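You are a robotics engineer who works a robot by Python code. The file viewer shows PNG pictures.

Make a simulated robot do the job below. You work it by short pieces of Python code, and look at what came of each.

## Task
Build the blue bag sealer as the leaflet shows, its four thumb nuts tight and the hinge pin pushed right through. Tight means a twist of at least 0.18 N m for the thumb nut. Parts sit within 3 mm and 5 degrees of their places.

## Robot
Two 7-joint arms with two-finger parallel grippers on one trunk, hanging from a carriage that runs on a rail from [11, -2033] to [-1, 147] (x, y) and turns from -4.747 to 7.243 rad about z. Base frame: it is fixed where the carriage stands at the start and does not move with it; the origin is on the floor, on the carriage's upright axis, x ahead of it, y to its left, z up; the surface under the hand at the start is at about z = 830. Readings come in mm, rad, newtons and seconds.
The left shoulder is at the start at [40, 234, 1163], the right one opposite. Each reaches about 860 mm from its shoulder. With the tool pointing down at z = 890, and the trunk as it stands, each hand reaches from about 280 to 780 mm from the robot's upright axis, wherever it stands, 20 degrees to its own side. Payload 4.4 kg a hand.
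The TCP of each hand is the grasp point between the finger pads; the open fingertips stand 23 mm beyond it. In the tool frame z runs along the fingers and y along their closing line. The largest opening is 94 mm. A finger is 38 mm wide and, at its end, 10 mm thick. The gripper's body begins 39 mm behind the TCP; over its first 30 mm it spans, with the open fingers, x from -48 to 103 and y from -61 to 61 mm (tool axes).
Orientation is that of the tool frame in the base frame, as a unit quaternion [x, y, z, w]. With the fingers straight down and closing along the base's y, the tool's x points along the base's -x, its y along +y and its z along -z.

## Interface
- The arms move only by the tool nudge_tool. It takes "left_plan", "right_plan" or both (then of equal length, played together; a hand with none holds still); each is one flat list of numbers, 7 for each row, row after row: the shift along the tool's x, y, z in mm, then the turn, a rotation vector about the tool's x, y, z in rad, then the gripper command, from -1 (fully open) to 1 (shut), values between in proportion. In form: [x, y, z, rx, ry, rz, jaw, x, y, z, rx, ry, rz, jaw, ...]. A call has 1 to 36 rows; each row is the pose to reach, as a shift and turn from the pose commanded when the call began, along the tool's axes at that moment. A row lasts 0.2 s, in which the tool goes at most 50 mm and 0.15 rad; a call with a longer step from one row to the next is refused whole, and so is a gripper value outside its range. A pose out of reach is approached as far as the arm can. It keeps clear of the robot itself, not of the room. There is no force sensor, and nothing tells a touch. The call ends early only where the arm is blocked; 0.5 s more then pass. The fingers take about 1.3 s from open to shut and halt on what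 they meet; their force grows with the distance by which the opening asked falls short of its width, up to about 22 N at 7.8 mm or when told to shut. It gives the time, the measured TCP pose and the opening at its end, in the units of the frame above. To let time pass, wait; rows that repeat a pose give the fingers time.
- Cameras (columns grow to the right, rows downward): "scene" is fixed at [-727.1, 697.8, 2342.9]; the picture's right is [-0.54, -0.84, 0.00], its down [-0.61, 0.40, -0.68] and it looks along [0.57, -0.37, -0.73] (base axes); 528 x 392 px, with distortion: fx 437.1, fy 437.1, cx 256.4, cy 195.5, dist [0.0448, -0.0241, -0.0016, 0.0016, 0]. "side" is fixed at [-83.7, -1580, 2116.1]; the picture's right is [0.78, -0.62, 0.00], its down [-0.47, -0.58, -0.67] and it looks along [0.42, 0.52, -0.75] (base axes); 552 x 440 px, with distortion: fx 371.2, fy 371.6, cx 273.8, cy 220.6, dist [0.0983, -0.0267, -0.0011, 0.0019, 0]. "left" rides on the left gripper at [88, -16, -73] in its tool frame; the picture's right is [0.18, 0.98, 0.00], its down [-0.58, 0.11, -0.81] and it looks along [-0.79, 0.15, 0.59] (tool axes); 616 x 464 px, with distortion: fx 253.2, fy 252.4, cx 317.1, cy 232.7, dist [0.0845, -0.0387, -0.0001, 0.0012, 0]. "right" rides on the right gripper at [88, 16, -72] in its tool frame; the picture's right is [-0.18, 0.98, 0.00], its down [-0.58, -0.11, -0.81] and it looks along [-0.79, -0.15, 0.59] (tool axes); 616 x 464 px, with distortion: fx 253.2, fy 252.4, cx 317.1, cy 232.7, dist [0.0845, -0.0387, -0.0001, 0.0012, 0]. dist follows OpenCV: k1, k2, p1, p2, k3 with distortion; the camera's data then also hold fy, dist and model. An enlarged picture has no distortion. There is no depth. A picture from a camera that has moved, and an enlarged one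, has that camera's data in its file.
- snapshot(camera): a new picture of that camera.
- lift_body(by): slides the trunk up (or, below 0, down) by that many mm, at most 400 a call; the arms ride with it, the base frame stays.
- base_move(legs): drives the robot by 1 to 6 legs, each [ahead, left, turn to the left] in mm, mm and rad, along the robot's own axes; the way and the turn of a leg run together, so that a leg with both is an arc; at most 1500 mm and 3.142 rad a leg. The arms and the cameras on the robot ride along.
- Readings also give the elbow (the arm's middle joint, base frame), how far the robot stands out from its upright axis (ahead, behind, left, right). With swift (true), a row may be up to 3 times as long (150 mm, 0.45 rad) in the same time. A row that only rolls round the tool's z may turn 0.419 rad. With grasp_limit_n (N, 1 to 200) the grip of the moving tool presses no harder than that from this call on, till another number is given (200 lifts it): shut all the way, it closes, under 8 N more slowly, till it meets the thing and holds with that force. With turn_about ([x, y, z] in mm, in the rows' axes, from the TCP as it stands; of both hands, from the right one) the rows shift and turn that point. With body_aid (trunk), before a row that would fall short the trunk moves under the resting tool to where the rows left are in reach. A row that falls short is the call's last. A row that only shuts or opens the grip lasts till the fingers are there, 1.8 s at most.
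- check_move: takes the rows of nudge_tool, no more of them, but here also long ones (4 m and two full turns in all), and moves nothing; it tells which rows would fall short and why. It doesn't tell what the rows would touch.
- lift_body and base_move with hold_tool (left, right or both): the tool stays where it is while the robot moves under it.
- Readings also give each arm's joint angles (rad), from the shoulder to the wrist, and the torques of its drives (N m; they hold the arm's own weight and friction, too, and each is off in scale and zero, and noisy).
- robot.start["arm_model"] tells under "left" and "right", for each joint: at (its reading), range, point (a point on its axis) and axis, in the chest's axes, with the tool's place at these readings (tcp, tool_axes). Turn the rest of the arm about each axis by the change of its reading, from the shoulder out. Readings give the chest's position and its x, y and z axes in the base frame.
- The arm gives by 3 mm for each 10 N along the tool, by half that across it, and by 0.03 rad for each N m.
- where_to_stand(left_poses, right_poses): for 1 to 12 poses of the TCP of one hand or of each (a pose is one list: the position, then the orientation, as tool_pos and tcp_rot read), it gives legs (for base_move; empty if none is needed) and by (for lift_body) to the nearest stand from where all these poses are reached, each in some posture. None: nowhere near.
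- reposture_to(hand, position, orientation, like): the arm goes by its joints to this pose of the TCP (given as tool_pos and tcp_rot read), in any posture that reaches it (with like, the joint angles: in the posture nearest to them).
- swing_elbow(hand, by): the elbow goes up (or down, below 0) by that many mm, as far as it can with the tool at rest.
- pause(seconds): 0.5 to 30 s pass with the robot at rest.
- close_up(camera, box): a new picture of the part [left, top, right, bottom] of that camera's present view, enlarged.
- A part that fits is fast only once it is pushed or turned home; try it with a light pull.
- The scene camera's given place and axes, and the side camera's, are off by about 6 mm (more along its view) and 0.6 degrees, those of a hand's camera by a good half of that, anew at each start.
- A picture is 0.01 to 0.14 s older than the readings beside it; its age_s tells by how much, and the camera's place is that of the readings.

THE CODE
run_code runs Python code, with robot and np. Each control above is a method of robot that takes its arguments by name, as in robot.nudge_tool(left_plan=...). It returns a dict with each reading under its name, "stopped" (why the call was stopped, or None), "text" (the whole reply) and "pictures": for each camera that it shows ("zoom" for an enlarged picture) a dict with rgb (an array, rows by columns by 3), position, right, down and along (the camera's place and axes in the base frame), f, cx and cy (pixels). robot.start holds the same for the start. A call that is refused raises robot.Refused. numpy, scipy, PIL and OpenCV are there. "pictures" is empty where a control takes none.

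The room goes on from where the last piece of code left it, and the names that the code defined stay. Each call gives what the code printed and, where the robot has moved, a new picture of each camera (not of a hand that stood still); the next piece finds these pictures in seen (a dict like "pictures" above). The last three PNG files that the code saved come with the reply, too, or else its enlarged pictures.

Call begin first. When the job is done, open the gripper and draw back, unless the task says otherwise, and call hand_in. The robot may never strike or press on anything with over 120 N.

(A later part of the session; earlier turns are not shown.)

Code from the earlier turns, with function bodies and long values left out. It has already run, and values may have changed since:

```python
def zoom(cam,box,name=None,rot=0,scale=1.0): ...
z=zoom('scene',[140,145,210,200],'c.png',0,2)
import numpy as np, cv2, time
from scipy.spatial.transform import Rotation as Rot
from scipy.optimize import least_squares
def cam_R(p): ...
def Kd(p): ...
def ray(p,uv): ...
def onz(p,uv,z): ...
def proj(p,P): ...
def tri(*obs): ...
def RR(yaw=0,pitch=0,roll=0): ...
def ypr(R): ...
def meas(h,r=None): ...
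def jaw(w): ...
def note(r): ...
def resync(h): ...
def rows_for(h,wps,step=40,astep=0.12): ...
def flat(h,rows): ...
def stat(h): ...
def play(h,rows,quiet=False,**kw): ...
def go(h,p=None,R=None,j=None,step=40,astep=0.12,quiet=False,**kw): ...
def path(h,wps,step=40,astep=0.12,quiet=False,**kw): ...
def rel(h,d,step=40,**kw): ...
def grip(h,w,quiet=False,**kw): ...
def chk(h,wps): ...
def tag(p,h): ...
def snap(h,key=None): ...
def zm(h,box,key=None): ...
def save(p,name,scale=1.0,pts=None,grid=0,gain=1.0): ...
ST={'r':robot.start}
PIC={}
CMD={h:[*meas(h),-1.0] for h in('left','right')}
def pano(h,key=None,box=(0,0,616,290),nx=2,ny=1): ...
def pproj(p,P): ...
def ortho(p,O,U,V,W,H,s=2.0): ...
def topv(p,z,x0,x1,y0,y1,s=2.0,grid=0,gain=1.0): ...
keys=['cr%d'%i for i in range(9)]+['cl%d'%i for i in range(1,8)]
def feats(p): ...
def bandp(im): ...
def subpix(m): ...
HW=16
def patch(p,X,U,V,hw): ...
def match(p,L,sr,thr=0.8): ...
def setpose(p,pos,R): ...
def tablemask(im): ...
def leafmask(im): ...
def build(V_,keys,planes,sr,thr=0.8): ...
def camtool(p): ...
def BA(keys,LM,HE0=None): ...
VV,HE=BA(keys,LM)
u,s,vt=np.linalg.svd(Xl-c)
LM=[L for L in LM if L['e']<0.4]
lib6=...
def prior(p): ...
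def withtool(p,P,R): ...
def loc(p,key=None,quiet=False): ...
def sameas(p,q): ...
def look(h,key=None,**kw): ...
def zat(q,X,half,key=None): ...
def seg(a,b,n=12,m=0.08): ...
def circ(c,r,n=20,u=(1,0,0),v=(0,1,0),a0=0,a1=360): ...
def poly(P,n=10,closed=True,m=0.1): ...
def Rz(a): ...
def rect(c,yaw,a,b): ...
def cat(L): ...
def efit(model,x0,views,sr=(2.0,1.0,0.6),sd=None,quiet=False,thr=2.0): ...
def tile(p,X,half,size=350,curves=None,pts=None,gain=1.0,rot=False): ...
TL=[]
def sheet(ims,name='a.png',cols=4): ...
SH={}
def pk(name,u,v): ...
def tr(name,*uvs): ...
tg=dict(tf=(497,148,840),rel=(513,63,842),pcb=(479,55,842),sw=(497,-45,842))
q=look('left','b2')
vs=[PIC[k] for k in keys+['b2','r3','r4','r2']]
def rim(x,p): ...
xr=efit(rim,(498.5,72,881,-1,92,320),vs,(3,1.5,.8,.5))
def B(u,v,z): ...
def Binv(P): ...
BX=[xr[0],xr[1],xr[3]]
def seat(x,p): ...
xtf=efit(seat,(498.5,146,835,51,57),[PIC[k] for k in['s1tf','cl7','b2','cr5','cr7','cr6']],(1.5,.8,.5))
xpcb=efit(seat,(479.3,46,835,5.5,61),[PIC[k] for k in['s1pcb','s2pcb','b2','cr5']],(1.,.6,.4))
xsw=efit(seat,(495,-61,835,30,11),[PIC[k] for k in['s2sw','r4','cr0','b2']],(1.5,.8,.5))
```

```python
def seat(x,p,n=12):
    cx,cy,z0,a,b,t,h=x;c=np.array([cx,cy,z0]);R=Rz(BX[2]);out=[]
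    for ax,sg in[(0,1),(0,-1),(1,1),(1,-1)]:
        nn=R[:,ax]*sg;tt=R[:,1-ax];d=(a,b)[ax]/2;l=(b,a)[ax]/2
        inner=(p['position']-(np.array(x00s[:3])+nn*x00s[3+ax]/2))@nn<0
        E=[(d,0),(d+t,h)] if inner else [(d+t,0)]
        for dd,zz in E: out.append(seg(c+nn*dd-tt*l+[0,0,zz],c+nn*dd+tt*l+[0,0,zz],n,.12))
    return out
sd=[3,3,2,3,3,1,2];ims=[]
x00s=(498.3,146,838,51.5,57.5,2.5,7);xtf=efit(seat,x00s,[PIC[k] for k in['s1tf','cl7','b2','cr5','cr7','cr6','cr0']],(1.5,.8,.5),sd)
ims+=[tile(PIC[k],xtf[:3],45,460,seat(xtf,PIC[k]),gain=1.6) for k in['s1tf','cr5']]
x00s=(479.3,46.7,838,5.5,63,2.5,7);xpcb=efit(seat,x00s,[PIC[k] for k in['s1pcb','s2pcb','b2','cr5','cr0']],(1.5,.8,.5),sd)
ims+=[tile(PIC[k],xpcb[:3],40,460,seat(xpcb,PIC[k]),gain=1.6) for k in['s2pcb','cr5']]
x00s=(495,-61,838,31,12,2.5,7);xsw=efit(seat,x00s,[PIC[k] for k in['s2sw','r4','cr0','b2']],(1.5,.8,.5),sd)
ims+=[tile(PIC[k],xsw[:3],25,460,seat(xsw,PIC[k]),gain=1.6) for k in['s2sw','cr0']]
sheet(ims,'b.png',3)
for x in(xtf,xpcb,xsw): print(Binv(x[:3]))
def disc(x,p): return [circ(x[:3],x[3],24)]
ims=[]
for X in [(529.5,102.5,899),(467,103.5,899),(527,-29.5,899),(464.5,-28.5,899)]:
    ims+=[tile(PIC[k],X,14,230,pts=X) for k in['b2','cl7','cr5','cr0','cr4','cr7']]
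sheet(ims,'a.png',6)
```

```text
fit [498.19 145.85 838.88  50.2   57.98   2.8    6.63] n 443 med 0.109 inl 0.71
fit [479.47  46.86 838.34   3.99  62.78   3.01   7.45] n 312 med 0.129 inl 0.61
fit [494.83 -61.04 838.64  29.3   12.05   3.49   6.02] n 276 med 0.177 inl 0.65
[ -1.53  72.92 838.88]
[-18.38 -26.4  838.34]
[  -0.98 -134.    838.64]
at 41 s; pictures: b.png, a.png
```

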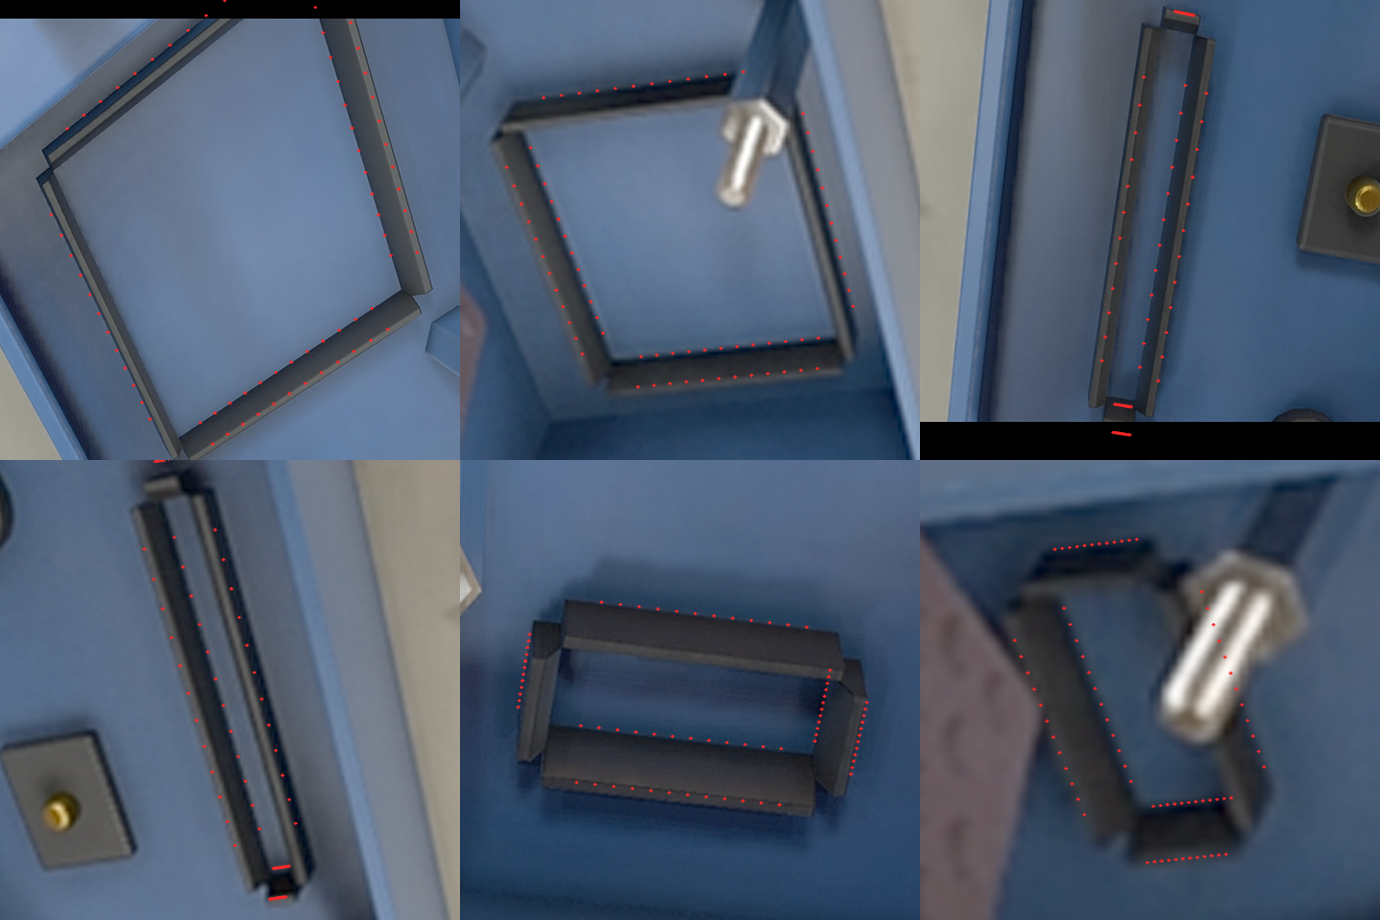

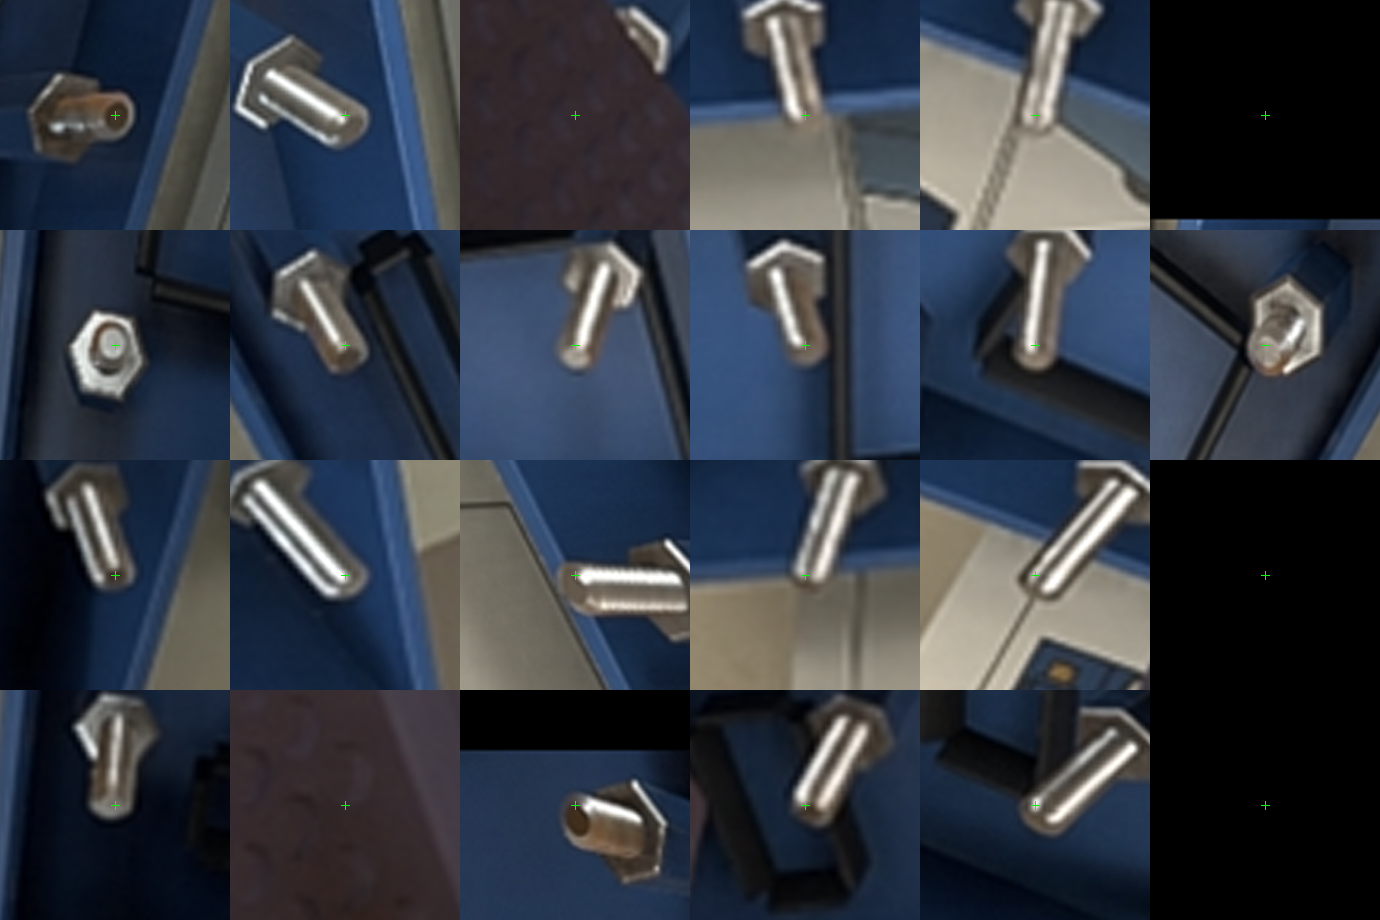

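```python
ST4=[tr('a.png',(118,114),(350,128),(806,120),(1036,122)),tr('a.png',(114,345),(349,357),(574,357),(808,352),(1267,354)),tr('a.png',(117,580),(350,585),(568,586),(808,580),(1040,588)),tr('a.png',(111,812),(576,820),(813,816),(1040,822))]
for s in ST4: print(s,Binv(s[0]))
ST4=np.array([s[0] for s in ST4]); c=ST4.mean(0); d=(ST4[0]+ST4[1]-ST4[2]-ST4[3]); print(c,Binv(c),np.degrees(np.arctan2(-d[0],d[1])),np.linalg.norm(d)/2,np.linalg.norm(ST4[0]-ST4[1]))
ims=[]
for X,hf,ks in [((346,59,848),25,['cr0','cr3','cr5','b2','cr7','cl4']),((388,-9,848),25,['cr0','cr1','cr4','cr5','cl6','r3']),((350,170,850),25,['cr0','cr6','cr7','cl2','cl4','cl6']),((452,350,855),50,['cl1','cl4','r4','cr2','cr6','cl2'])]:
    ims+=[tile(PIC[k],X,hf,240,pts=X,gain=1.3) for k in ks]
sheet(ims,'a.png',6)
```

```text
(array([528.81, 102.35, 900.98]), [0.38, 0.51, 0.16, 0.46]) [ 29.91  30.   900.98]
(array([466.58, 103.46, 901.79]), [0.3, 0.14, 0.08, 0.12, 0.36]) [-32.33  29.95 901.79]
(array([526.48, -28.36, 901.33]), [0.36, 0.18, 0.46, 0.47, 0.51]) [  30.05 -100.72  901.33]
(array([464.03, -26.72, 902.4 ]), [0.67, 0.19, 0.43, 0.43]) [ -32.42 -100.26  902.4 ]
[496.47  37.68 901.62] [ -1.2  -35.26 901.62] -1.072515123098661 130.46606858738434 62.250635661940265
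at 41 s; pictures: a.png
```

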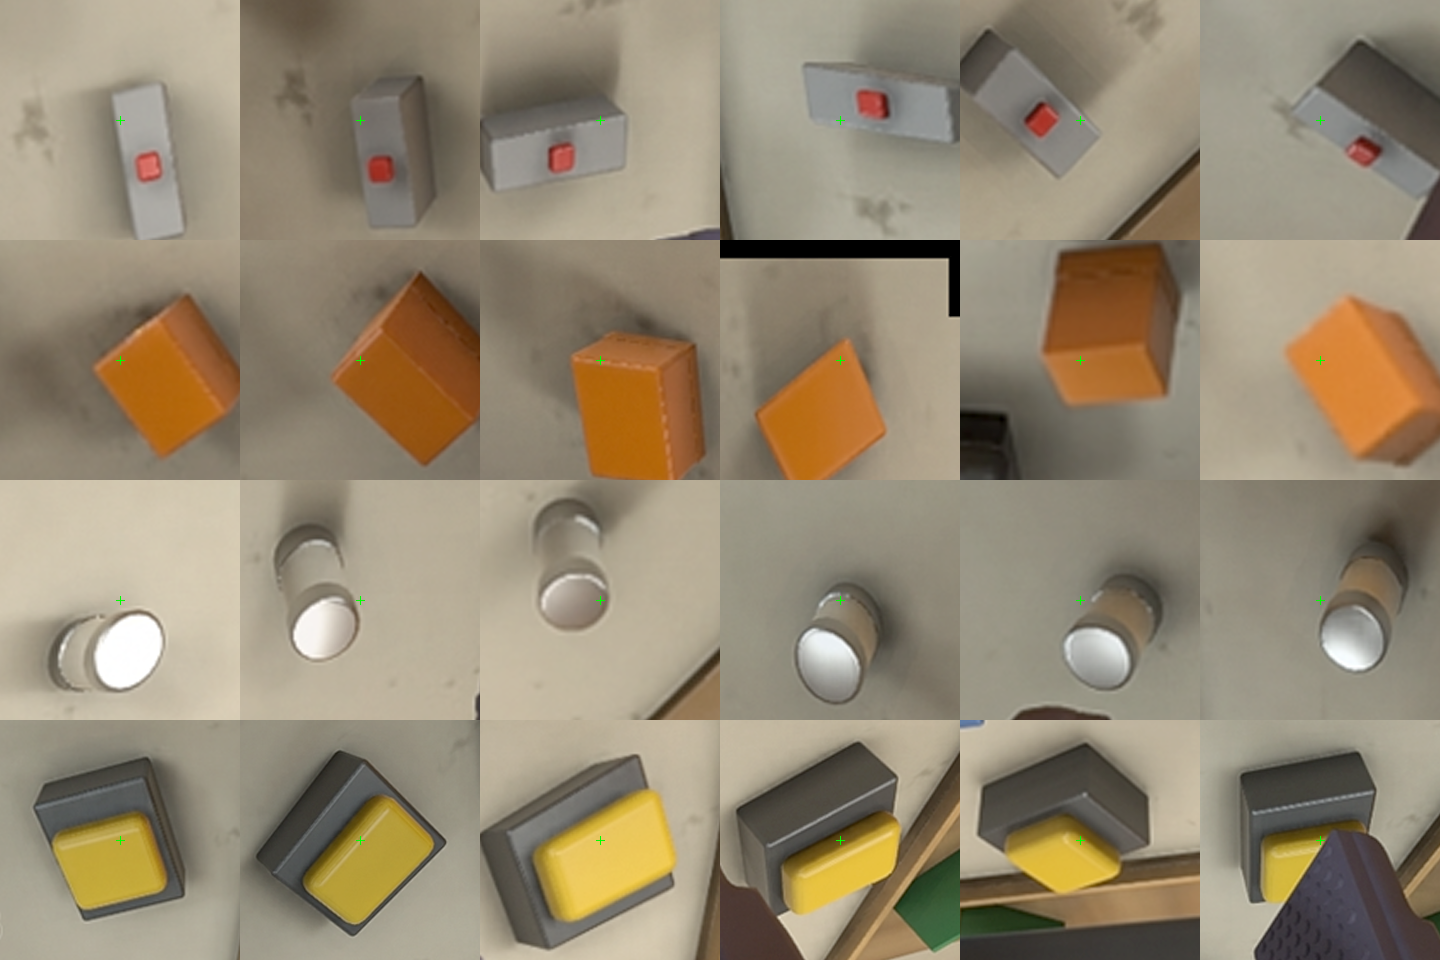

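```python
BX=[497.13,72.93,-1.075]
TZ=830.7
print('btn',tr('a.png',(149,166),(381,170),(562,158),(873,105),(1042,120),(1364,154)))
print('swc',tr('a.png',(112,91),(353,100)),tr('a.png',(186,232),(415,226)),tr('a.png',(163,83),(400,92)))
print('relay',tr('a.png',(94,368),(332,378)),tr('a.png',(163,459),(425,466)),tr('a.png',(160,317),(381,327)))
print('fuse',tr('a.png',(128,650),(324,628),(573,605),(829,667),(1097,659),(1353,640)))
print('tf',tr('a.png',(35,808),(275,872)),tr('a.png',(153,783),(362,770)),tr('a.png',(184,893),(446,843)),tr('a.png',(85,920),(354,936)))
print('coil',tr('a.png',(110,868),(370,864),(612,856)))
lib7=r'''
def boxm(x,p,z0,n=10,sides=True):
    "x: cx,cy,ztop,yaw,a,b"
    T=rect(x[:3],x[3],x[4],x[5]);out=poly(T,n,m=.15)
    if sides:
        for i in range(4):
            a,b=T[i].copy(),T[(i+1)%4].copy();a[2]=b[2]=z0;nn=np.array([b[1]-a[1],a[0]-b[0],0])
            out.append(seg(a,b,n,.15) if (p['position']-a)@nn>0 else seg(a+[0,0,1e4],b+[0,0,1e4],n))
    return out
'''
open('lib7.py','w').write(lib7); exec(lib7)
```

```text
btn (array([355.03,  63.7 , 853.47]), [0.2, 0.26, 0.33, 0.26, 0.18, 0.3])
swc (array([341.09,  58.67, 850.29]), [0.28, 0.28]) (array([368.17,  69.43, 851.56]), [0.15, 0.15]) (array([341.07,  68.52, 847.57]), [0.45, 0.45])
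relay (array([387.37, -12.07, 856.08]), [0.08, 0.08]) (array([406.9 ,  -3.19, 857.2 ]), [0.02, 0.02]) (array([380.05,   4.96, 858.83]), [0.04, 0.04])
fuse (array([358.78, 168.77, 860.67]), [0.21, 0.45, 0.48, 0.31, 0.17, 0.2])
tf (array([442.19, 316.07, 857.36]), [0.12, 0.12]) (array([431.71, 361.01, 842.16]), [0.84, 0.84]) (array([473.14, 379.27, 856.01]), [0.8, 0.8]) (array([492.43, 337.1 , 855.92]), [0.21, 0.21])
coil (array([457.74, 347.39, 867.66]), [0.98, 0.75, 0.26])
at 41 s; pictures: none, as the robot has not moved
```

```python
V=lambda *ks:[PIC[k] for k in ks]
ims=[]
ks=['cr0','cr3','cr5','b2','cr7','cl4'];m=lambda x,p:boxm(x,p,TZ)
Psw=efit(m,(354.8,63.8,850.7,1,28,10),V(*ks),(1.5,.8,.5)); ims+=[tile(PIC[k],Psw[:3],25,240,m(Psw,PIC[k]),gain=1.3) for k in ks]
ks=['cr0','cr1','cr4','cr5','cl6','r3']
Prel=efit(m,(393.5,0.8,856.7,24,22,18),V(*ks),(1.5,.8,.5)); ims+=[tile(PIC[k],Prel[:3],25,240,m(Prel,PIC[k]),gain=1.3) for k in ks]
ks=['cr0','cr6','cr7','cl2','cl4','cl6']
Pfu=efit(disc,(358.8,168.8,860.7,6),V(*ks),(1.,.6,.4)); ims+=[tile(PIC[k],Pfu[:3],25,240,disc(Pfu,PIC[k]),gain=1.3) for k in ks]
ks=['cl1','cl4','r4','cr2','cr6','cl2']
Ptf=efit(m,(457.7,347.5,856.5,23,55,48),V(*ks),(1.5,.8,.5)); 
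Pco=efit(lambda x,p:poly(rect(x[:3],x[3],x[4],x[5]),10,m=.25),(457.7,347.5,866,23,40,32),V(*ks),(2,1,.5))
ims+=[tile(PIC[k],Ptf[:3],50,240,m(Ptf,PIC[k])+poly(rect(Pco[:3],*Pco[3:]),10,m=.25),gain=1.3) for k in ks]
sheet(ims,'a.png',6)
z=zm('left',[0,60,200,210]);save(z,'b.png')
```

```text
fit [354.86  63.52 850.35   1.27  27.6   10.31] n 333 med 0.169 inl 0.67
Traceback (most recent call last):
  File "code25", line 5, in <module>
    Psw=efit(m,(354.8,63.8,850.7,1,28,10),V(*ks),(1.5,.8,.5)); ims+=[tile(PIC[k],Psw[:3],25,240,m(Psw,PIC[k]),gain=1.3) for k in ks]
                                                                     ~~~~^^^^^^^^^^^^^^^^^^^^^^^^^^^^^^^^^^^^^^^^^^^^^^
cv2.error: OpenCV(4.12.0) :-1: error: (-5:Bad argument) in function 'circle'
> Overload resolution failed:
>  - Can't parse 'center'. Sequence item with index 0 has a wrong type
>  - Can't parse 'center'. Sequence item with index 0 has a wrong type
at 41 s; pictures: none, as the robot has not moved
```

```python
lib6=lib6.replace("for u in pproj(p,cat(curves)[0])*s+M[:,2]:","for u in np.clip(pproj(p,cat(curves)[0])*s+M[:,2],-50,5000):")
open('lib6.py','w').write(lib6); exec(lib6)
ims=[]
ks=['cr0','cr3','cr5','b2','cr7','cl4'];m=lambda x,p:boxm(x,p,TZ)
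ims+=[tile(PIC[k],Psw[:3],25,240,m(Psw,PIC[k]),gain=1.3) for k in ks]
ks=['cr0','cr1','cr4','cr5','cl6','r3']
Prel=efit(m,(393.5,0.8,856.7,24,22,18),V(*ks),(1.5,.8,.5)); ims+=[tile(PIC[k],Prel[:3],25,240,m(Prel,PIC[k]),gain=1.3) for k in ks]
ks=['cr0','cr6','cr7','cl2','cl4','cl6']
Pfu=efit(disc,(358.8,168.8,860.7,6),V(*ks),(1.,.6,.4)); ims+=[tile(PIC[k],Pfu[:3],25,240,disc(Pfu,PIC[k]),gain=1.3) for k in ks]
ks=['cl1','cl4','r4','cr2','cr6','cl2']
Ptf=efit(m,(457.7,347.5,856.5,23,55,48),V(*ks),(1.5,.8,.5)); 
Pco=efit(lambda x,p:poly(rect(x[:3],x[3],x[4],x[5]),10,m=.25),(457.7,347.5,866,23,40,32),V(*ks),(2,1,.5))
ims+=[tile(PIC[k],Ptf[:3],50,240,m(Ptf,PIC[k])+poly(rect(Pco[:3],*Pco[3:]),10,m=.25),gain=1.3) for k in ks]
sheet(ims,'a.png',6)
q=PIC['b2']
z=zat(q,Psw[:3],22,'swz');save(z,'b.png',gain=1.4)
# leaflet steps 2/3 details
z=zm('scene',[162,158,186,176]);save(z,'c.png',1.5)
```

```text
fit [393.44   0.37 857.62  23.18  21.71  17.61] n 334 med 0.105 inl 0.82
fit [358.86 168.88 860.22   6.03] n 143 med 0.15 inl 0.66
fit [458.48 347.47 855.65  23.45  55.13  47.55] n 330 med 0.22 inl 0.59
fit [457.81 348.43 865.66  23.18  40.47  31.98] n 133 med 0.618 inl 0.46
at 41 s; pictures: a.png, b.png, c.png
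```

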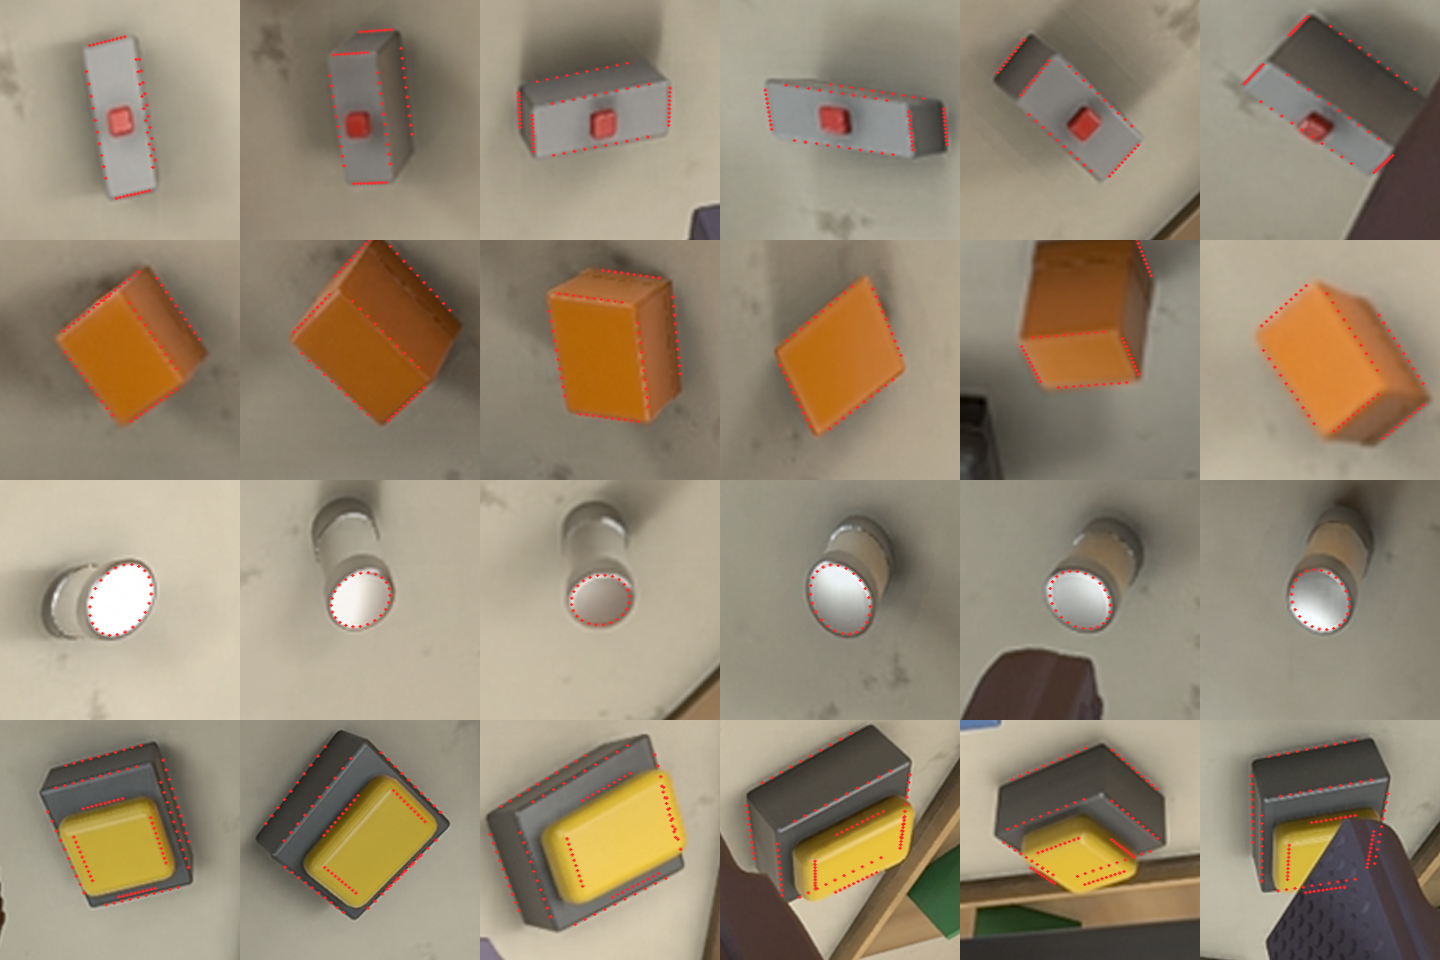

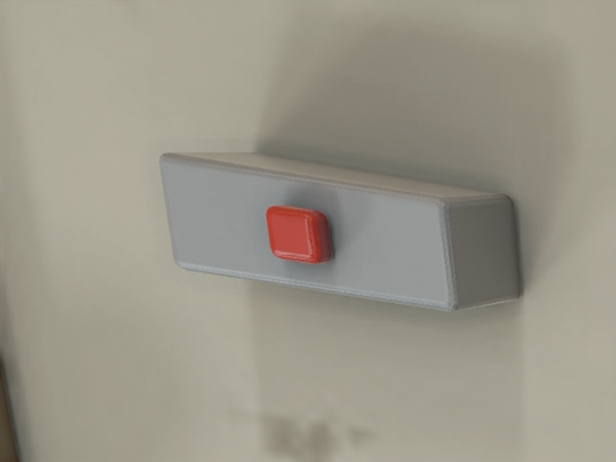

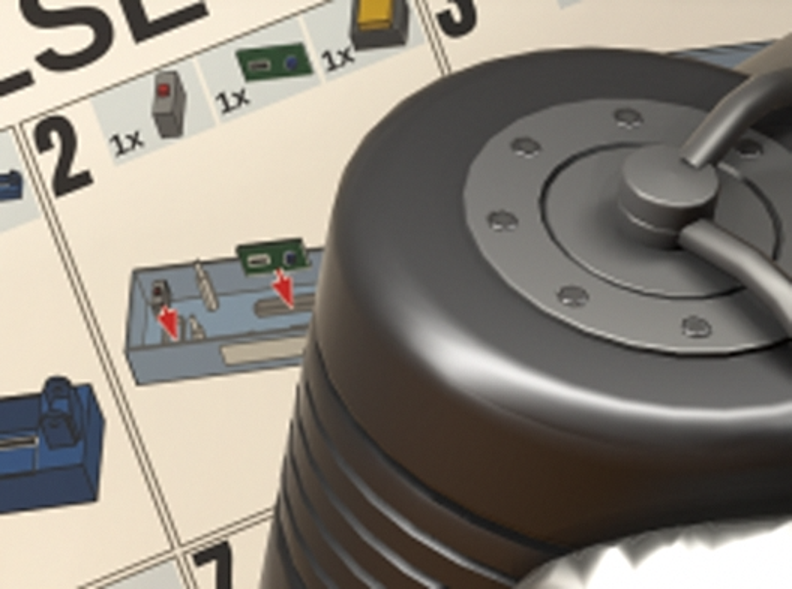

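```python
path('left',[((420,200,1030),RR(-90,0)),((385,260,1030),RR(-90,-20))])
path('right',[((380,30,1030),RR(45,0)),((380,60,950),RR(90,0),jaw(28))])
grip('right',28)
qr=look('right','g0r')
q=look('left','g0'); T=qr['true'][0]
z=zat(q,T+[0,0,15],60,'g0z'); 
im=ortho(z,T+[-70,19,70],(1,0,0),(0,0,-1),140,100,7)
for k in range(-60,61,10):
    cv2.line(im,((k+70)*7,0),((k+70)*7,700),(255,255,0) if k else (255,0,0),1); cv2.putText(im,str(k),((k+70)*7+2,12),0,.4,(255,255,0))
for k in range(-20,61,10):
    cv2.line(im,(0,(70-k)*7),(980,(70-k)*7),(255,255,0) if k else (255,0,0),1); cv2.putText(im,str(k),(2,(70-k)*7-2),0,.4,(255,255,0))
save(im,'a.png',gain=1.5); save(z,'b.png',gain=1.5)
```

```text
left p [ 384.4  259.7 1029.9] ypr [-90.17 -19.87   0.52] err [-0.6 -0.3 -0.1] rot [ 0.13 -0.49  0.  ] w 94.0 q [ 1.69  1.24 -1.66  2.28  1.79 -1.26 -0.56] elb [ 194.  576. 1184.]
right p [381.   59.7 950.2] ypr [90.    0.49 -0.16] err [ 1.  -0.3  0.2] rot [-0.49 -0.16  0.  ] w 27.4 q [ 1.5   0.16 -1.66  1.92  1.47 -1.51  0.2 ] elb [ 413. -263. 1134.]
right p [380.9  59.9 950.3] ypr [89.84  0.4  -0.24] err [ 0.9 -0.1  0.3] rot [-0.41 -0.24 -0.16] w 27.4 q [ 1.5   0.16 -1.66  1.92  1.47 -1.51  0.2 ] elb [ 413. -263. 1134.]
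loc right n 48 / 48 true [381.36  59.46 948.69] [89.9   0.44 -0.17] d [ 0.45 -0.61 -0.57]
loc left n 76 / 76 true [ 384.51  259.14 1029.74] [-90.1  -19.83   0.57] d [-0.8  -0.27 -0.43]
at 47 s; pictures: scene, right, left, side, a.png, b.png
```

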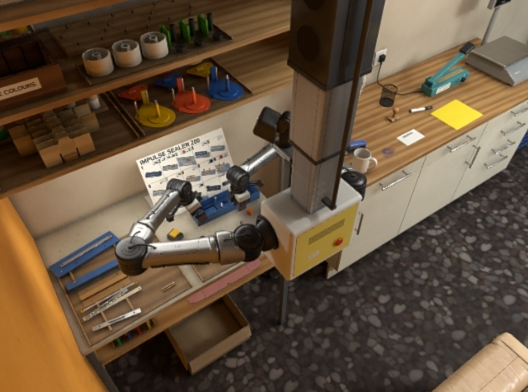

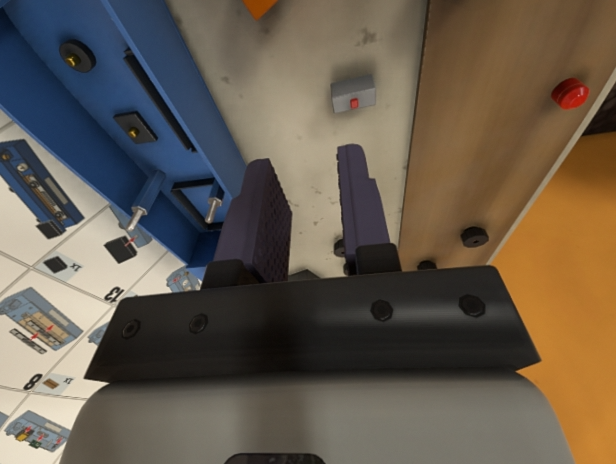

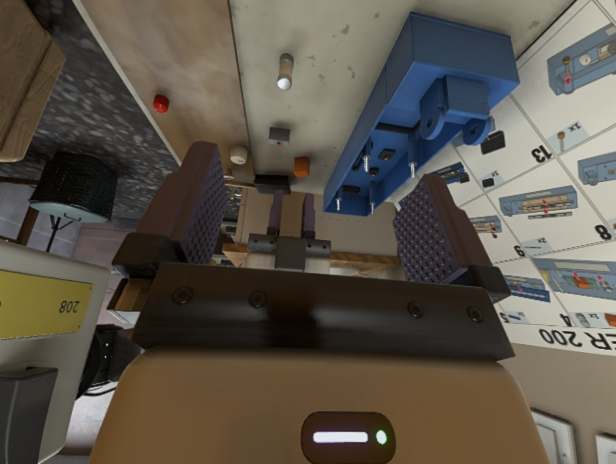

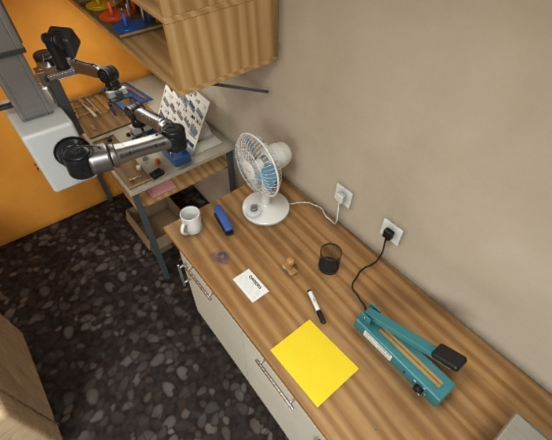

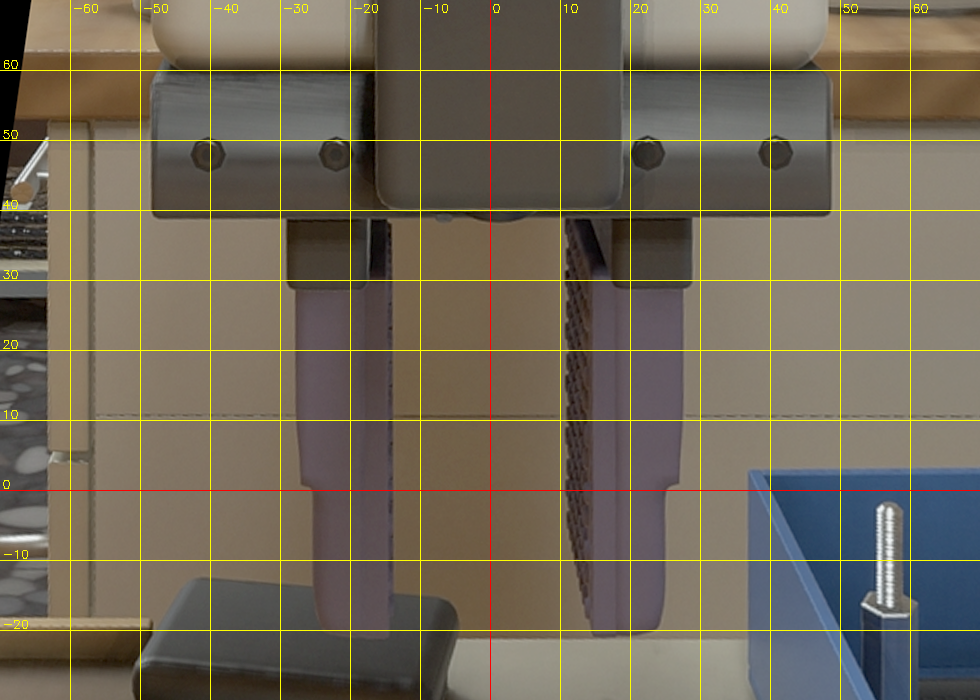

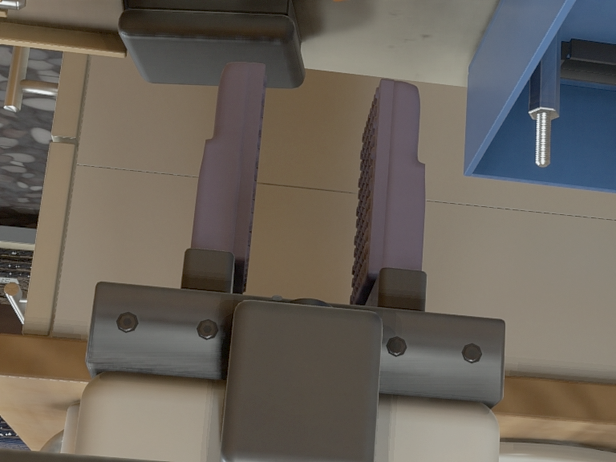

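```python
go('right',(380,60,955),RR(0,0))
qr=look('right','g1r')
q=look('left','g1'); T=qr['true'][0]
z=zat(q,T+[-20,0,15],70,'g1z')
def gridim(z,O,U,V,a0,a1,b0,b1,s=7,g=10):
    im=ortho(z,np.array(O)+np.array(U)*a0+np.array(V)*b1,U,-np.array(V,float),a1-a0,b1-b0,s)
    for k in range(int(np.ceil(a0/g))*g,a1,g):
        cv2.line(im,((k-a0)*s,0),((k-a0)*s,9999),(255,255,0) if k else (255,0,0),1); cv2.putText(im,str(k),((k-a0)*s+2,12),0,.4,(255,255,0))
    for k in range(int(np.ceil(b0/g))*g,b1,g):
        cv2.line(im,(0,(b1-k)*s),(9999,(b1-k)*s),(255,255,0) if k else (255,0,0),1); cv2.putText(im,str(k),(2,(b1-k)*s-2),0,.4,(255,255,0))
    return im
save(gridim(z,T+[0,22,0],(1,0,0),(0,0,1),-110,60,-30,80,6),'a.png',gain=1.5)
Tt,Rt=qr['true']
save(gridim(qr,Tt+Rt@[0,-13.7,0],-Rt[:,0],-Rt[:,2],-30,30,-30,40,9),'b.png',gain=1.8)
```

```text
right p [382.   59.1 953.9] ypr [-0.11 -0.   -0.23] err [ 2.  -0.9 -1.1] rot [-0.23 -0.   -0.11] w 27.4 q [ 1.43  0.17 -1.58  1.92  1.43 -1.59  1.76] elb [ 413. -265. 1116.]
loc right n 52 / 53 true [381.73  59.   953.92] [-0.19 -0.06 -0.24] d [ 0.   -0.18  0.45]
loc left n 75 / 75 true [ 384.59  259.12 1029.77] [-90.11 -19.83   0.58] d [-0.77 -0.29 -0.4 ]
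at 50 s; pictures: scene, right, side, a.png, b.png
```

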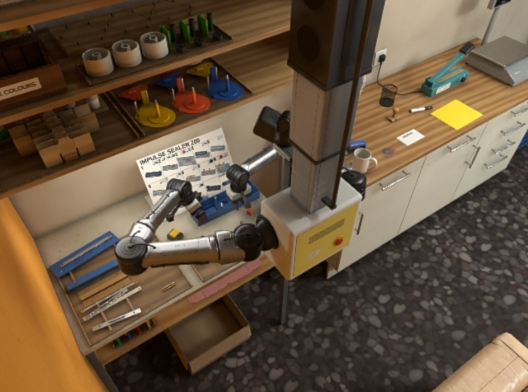

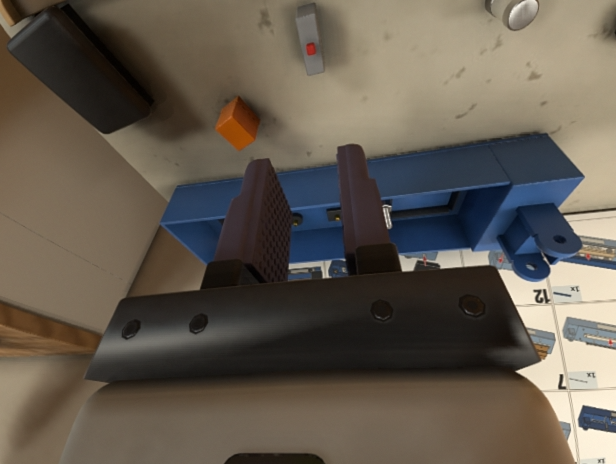

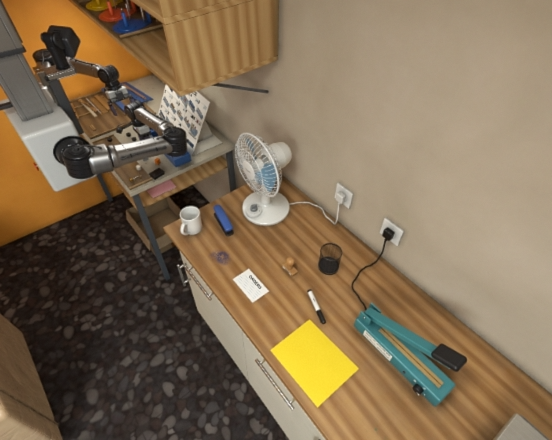

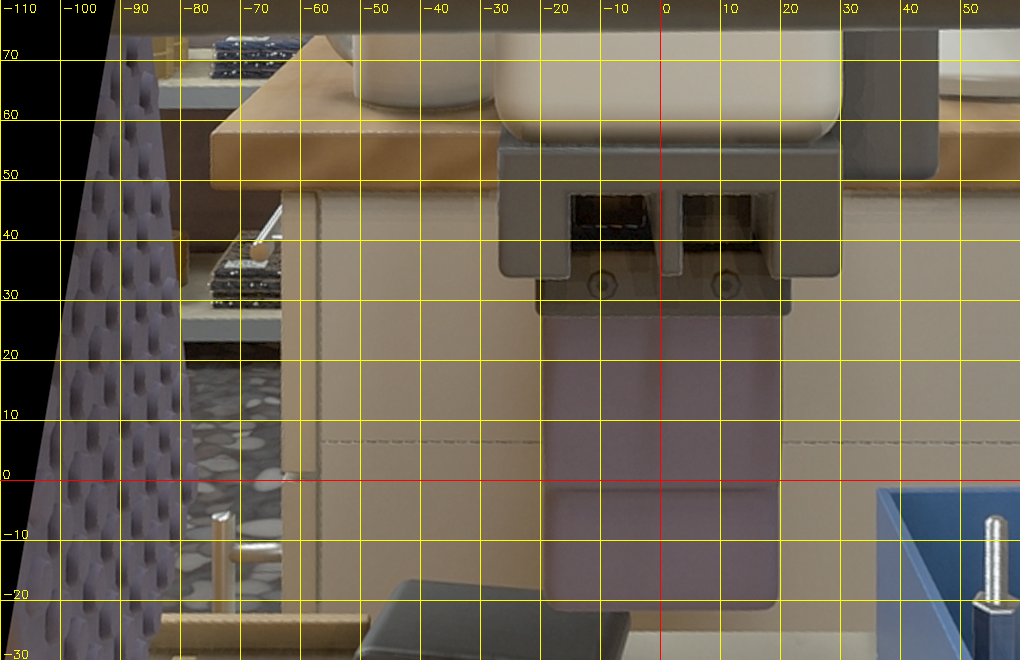

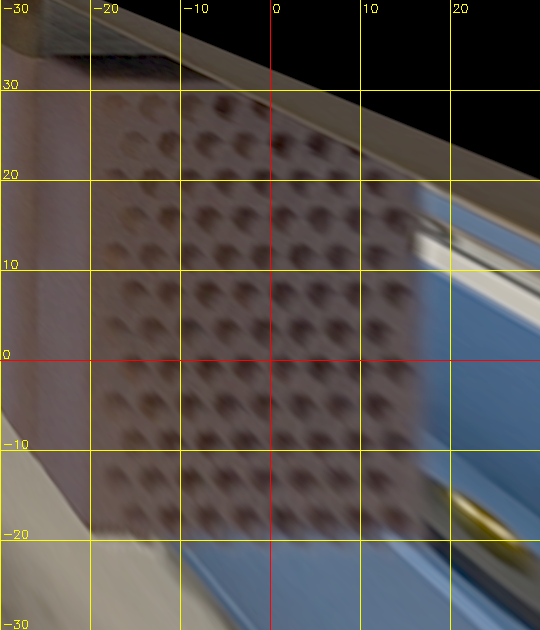

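```python
lib8=r'''
OFF={h:[np.zeros(3),np.eye(3)] for h in('left','right')}
def learn(q):
    h=q['hand'];P,R=q['true'];OFF[h]=[P-CMD[h][0],R@CMD[h][1].T]
def tocmd(h,p,R): return (None if p is None else np.array(p,float)-OFF[h][0]),(None if R is None else OFF[h][1].T@R)
def goT(h,p=None,R=None,j=None,step=40,**kw):
    p,R=tocmd(h,p,R);return go(h,p,R,j,step,**kw)
def pathT(h,wps,step=40,**kw):
    return path(h,[tocmd(h,w[0],w[1])+tuple(w[2:]) for w in wps],step,**kw)
def here(h): return CMD[h][0]+OFF[h][0],OFF[h][1]@CMD[h][1]
def see(h,key=None,lr=True,quiet=False):
    q=loc(pano(h),key,quiet)
    if lr: learn(q)
    LAST[h]=q;return q
LAST={}
def servo(h,p,R,key=None,tol=0.3,atol=0.15,n=3,step=40):
    for i in range(n):
        goT(h,p,R,step=step,quiet=True);q=see(h,key,quiet=True)
        e=q['true'][0]-p;a=np.degrees(Rot.from_matrix(q['true'][1]@R.T).as_rotvec())
        print(' servo',h,'n',q['n'],'err',e,a)
        if np.abs(e[:2]).max()<tol and np.abs(a).max()<atol: break
    return q
def tq(h): return np.array(ST['r'][h+'_joint torques'])
'''
open('lib8.py','w').write(lib8); exec(lib8)
learn(PIC['g1r']);learn(PIC['g1'])
go('left',(380,330,1030),RR(-90,0))
Rg=RR(90+Psw[3])
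goT('right',(Psw[0],Psw[1],930),Rg,jaw(46))
q=servo('right',np.array([Psw[0],Psw[1],890]),Rg,'k1')
z=zat(q,Psw[:3],30,'k1z')
m=lambda x,p:boxm(x,p,TZ)
Psw=efit(m,Psw,V('k1z','swz','cr0','cr3','cr5','cr7'),(1,.6,.4))
sheet([tile(z,Psw[:3],30,500,m(Psw,z),gain=1.3)])
```

```text
left p [ 380.2  328.  1031. ] ypr [-89.67   0.24   0.41] err [ 0.2 -2.   1. ] rot [ 0.24 -0.41  0.32] w 94.0 q [ 1.77  1.28 -1.71  2.28  1.64 -1.57 -0.57] elb [ 174.  584. 1191.]
right p [354.8  64.3 930.2] ypr [91.46 -0.16 -0.33] err [ 1.68 -0.22 -0.88] rot [-0.08 -0.38 -0.  ] w 45.1 q [ 1.47  0.14 -1.7   1.98  1.42 -1.48  0.25] elb [ 412. -258. 1126.]
 servo right n 18 err [-0.23 -0.28 -0.91] [ 0.02 -0.16  0.1 ]
 servo right n 18 err [-0.17 -0.36  0.54] [-0.06 -0.13  0.1 ]
 servo right n 18 err [0.6  0.39 0.53] [0.24 0.28 0.09]
fit [354.86  63.5  850.18   0.72  27.61  10.4 ] n 268 med 0.171 inl 0.68
at 56 s; pictures: scene, right, left, side, a.png
```

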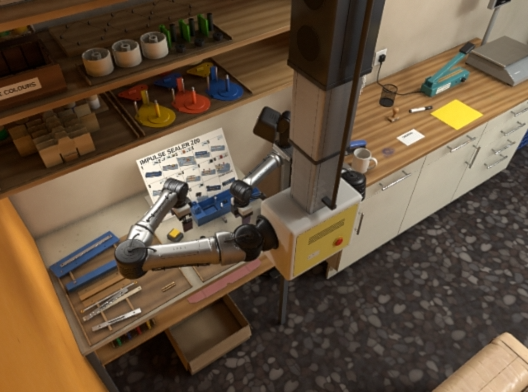

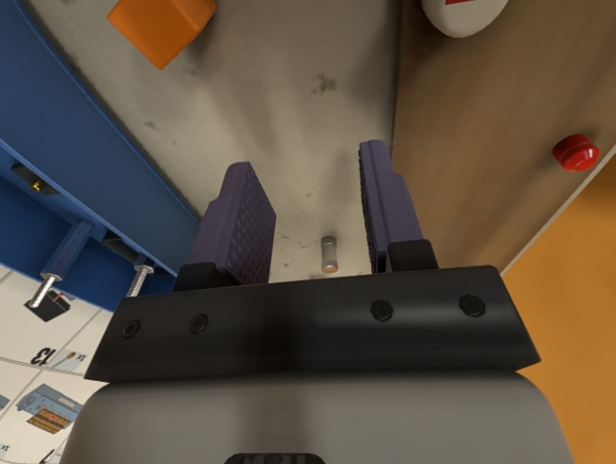

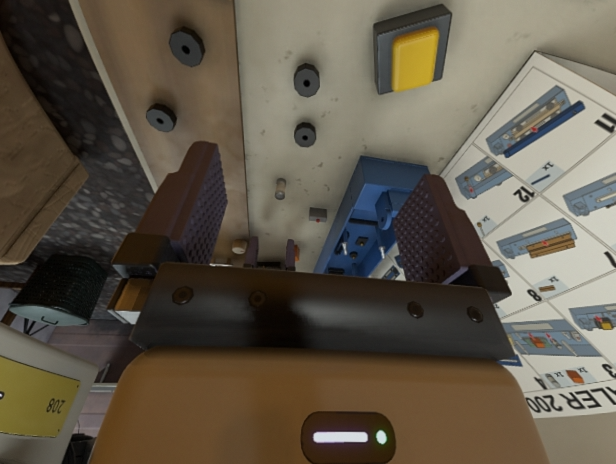

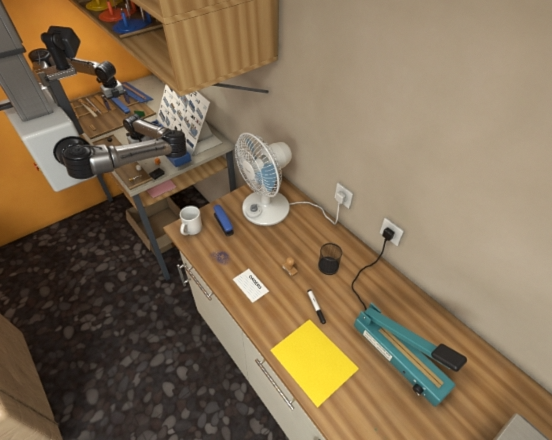

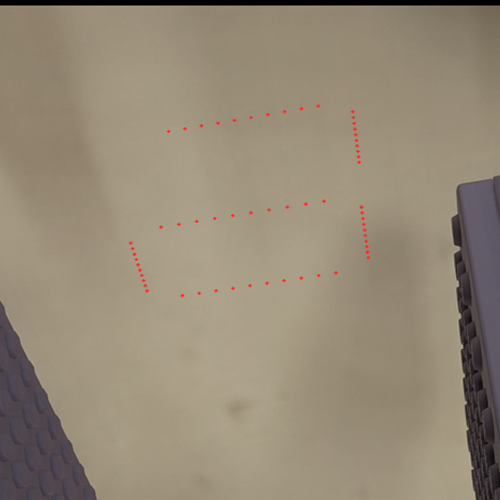

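```python
q=see('left','k1l')
save(topv(q,850,260,480,-60,260,4,20,1.3),'a.png')
z=zm('left',[230,170,370,275]);save(z,'b.png',1.5,gain=1.3)
print(onz(sameas(seen['left']|{'hand':'left'},q),(318,219),853))
z=zm('scene',[185,185,265,250]);save(z,'c.png',1.5)
```

```text
loc left n 96 / 100 true [ 379.76  329.05 1030.91] [-89.61   0.18   0.35] d [-0.59  0.93 -0.25]
[420.97 121.52 853.  ]
at 56 s; pictures: a.png, b.png, c.png
```

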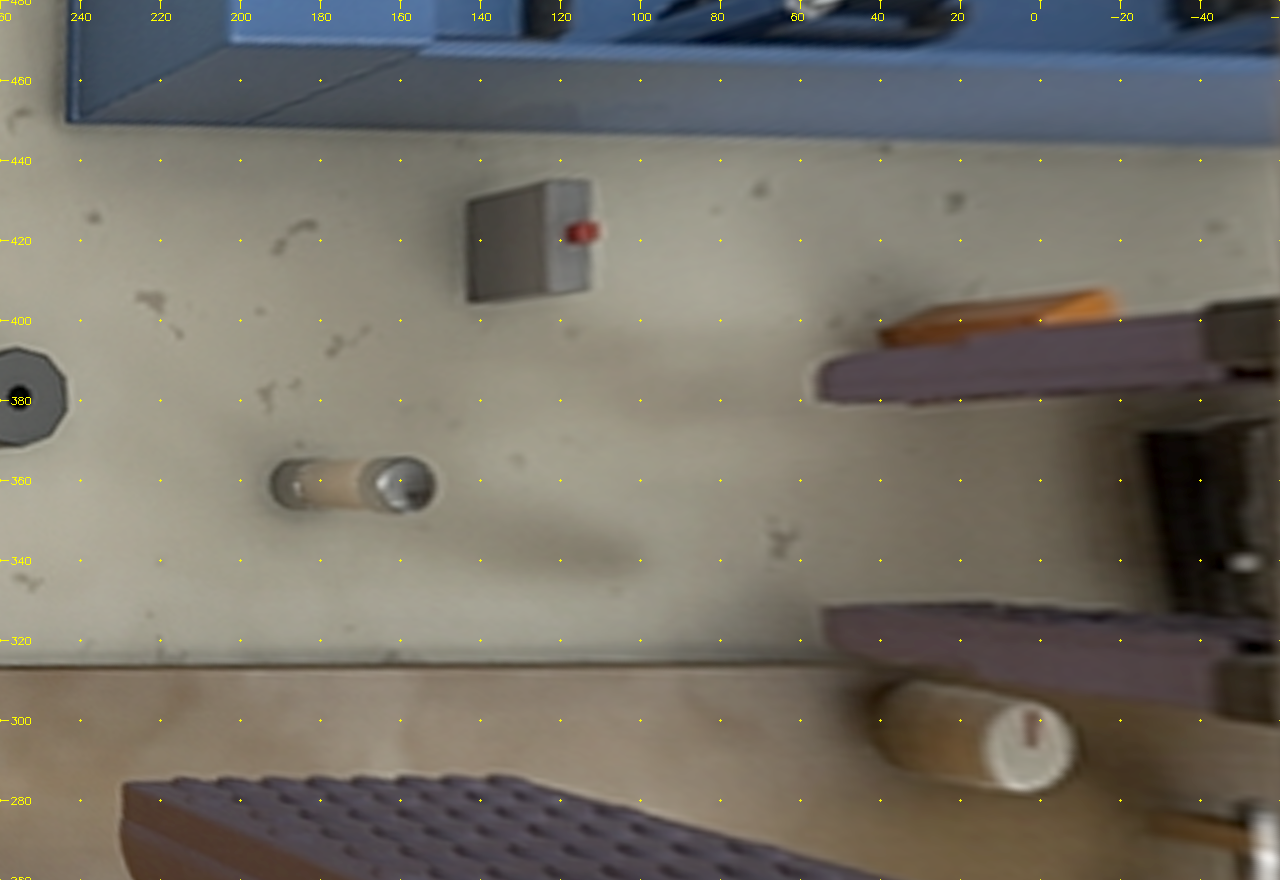

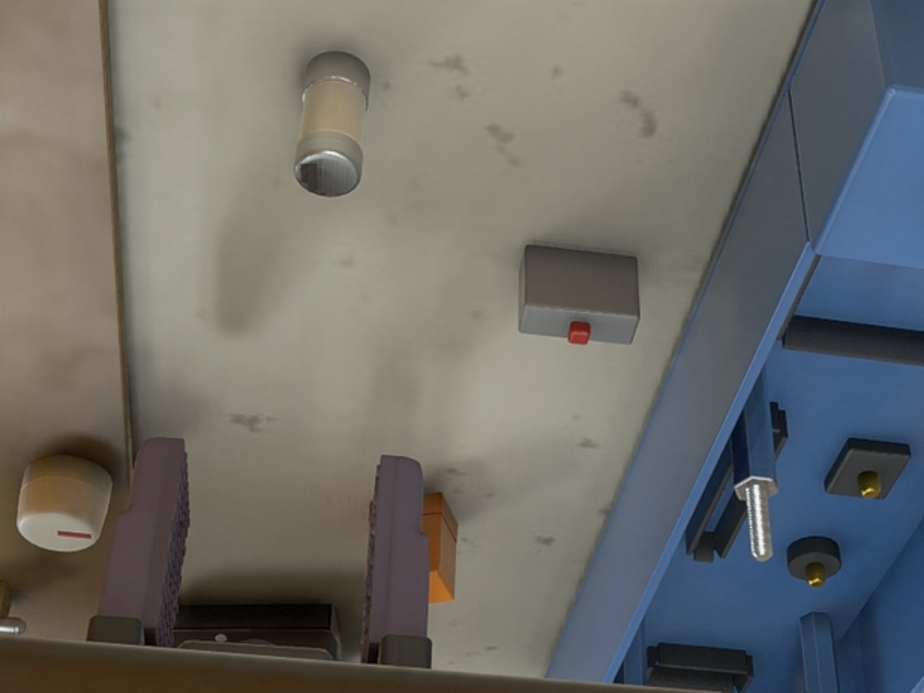

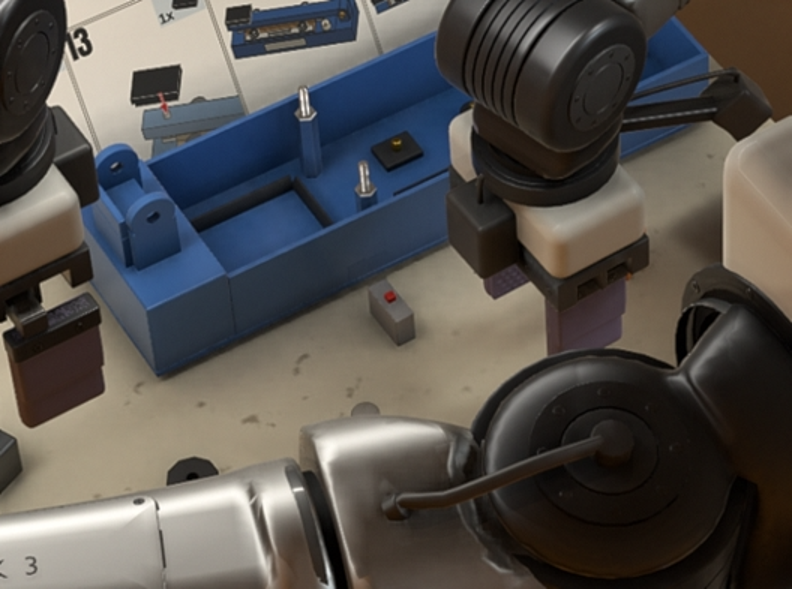

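```python
zl=zat(q,(421,118,845),25,'k1lz')
pathT('right',[((355,63,950),None),((400,118,950),RR(0,0),jaw(30))])
qr=see('right','k2'); z=zat(qr,(421,118,845),25,'k2z')
m=lambda x,p:boxm(x,p,TZ)
Psw=efit(m,(421,118.3,850.3,-4,27.6,10.3),V('k1lz','k2z'),(2,1,.6,.4),sd=[5,5,.3,10,.3,.3])
sheet([tile(p,Psw[:3],25,450,m(Psw,p),gain=1.3) for p in (z,zl)])
U_=Rz(BX[2])[:,0];V_=Rz(BX[2])[:,1]
save(np.hstack([gridim(PIC[k],B(0,0,882.7),V_,U_,-175,-125,-55,55,7) for k in['r4','cr8','cr4']]),'b.png',gain=1.5)
```

```text
right p [399.8 118.6 950.9] ypr [-0.    0.23 -0.11] err [ 1.74 -0.65 -0.02] rot [-0.15  0.16  0.1 ] w 29.5 q [ 1.44  0.02 -1.6   1.71  1.45 -1.56  1.7 ] elb [ 412. -211. 1117.]
loc right n 69 / 70 true [399.67 117.52 949.97] [-0.01  0.2  -0.09] d [ 0.24 -0.33 -0.42]
fit [421.32 118.08 850.5    0.    27.78  10.65] n 114 med 0.13 inl 0.83
at 60 s; pictures: scene, right, side, a.png, b.png
```

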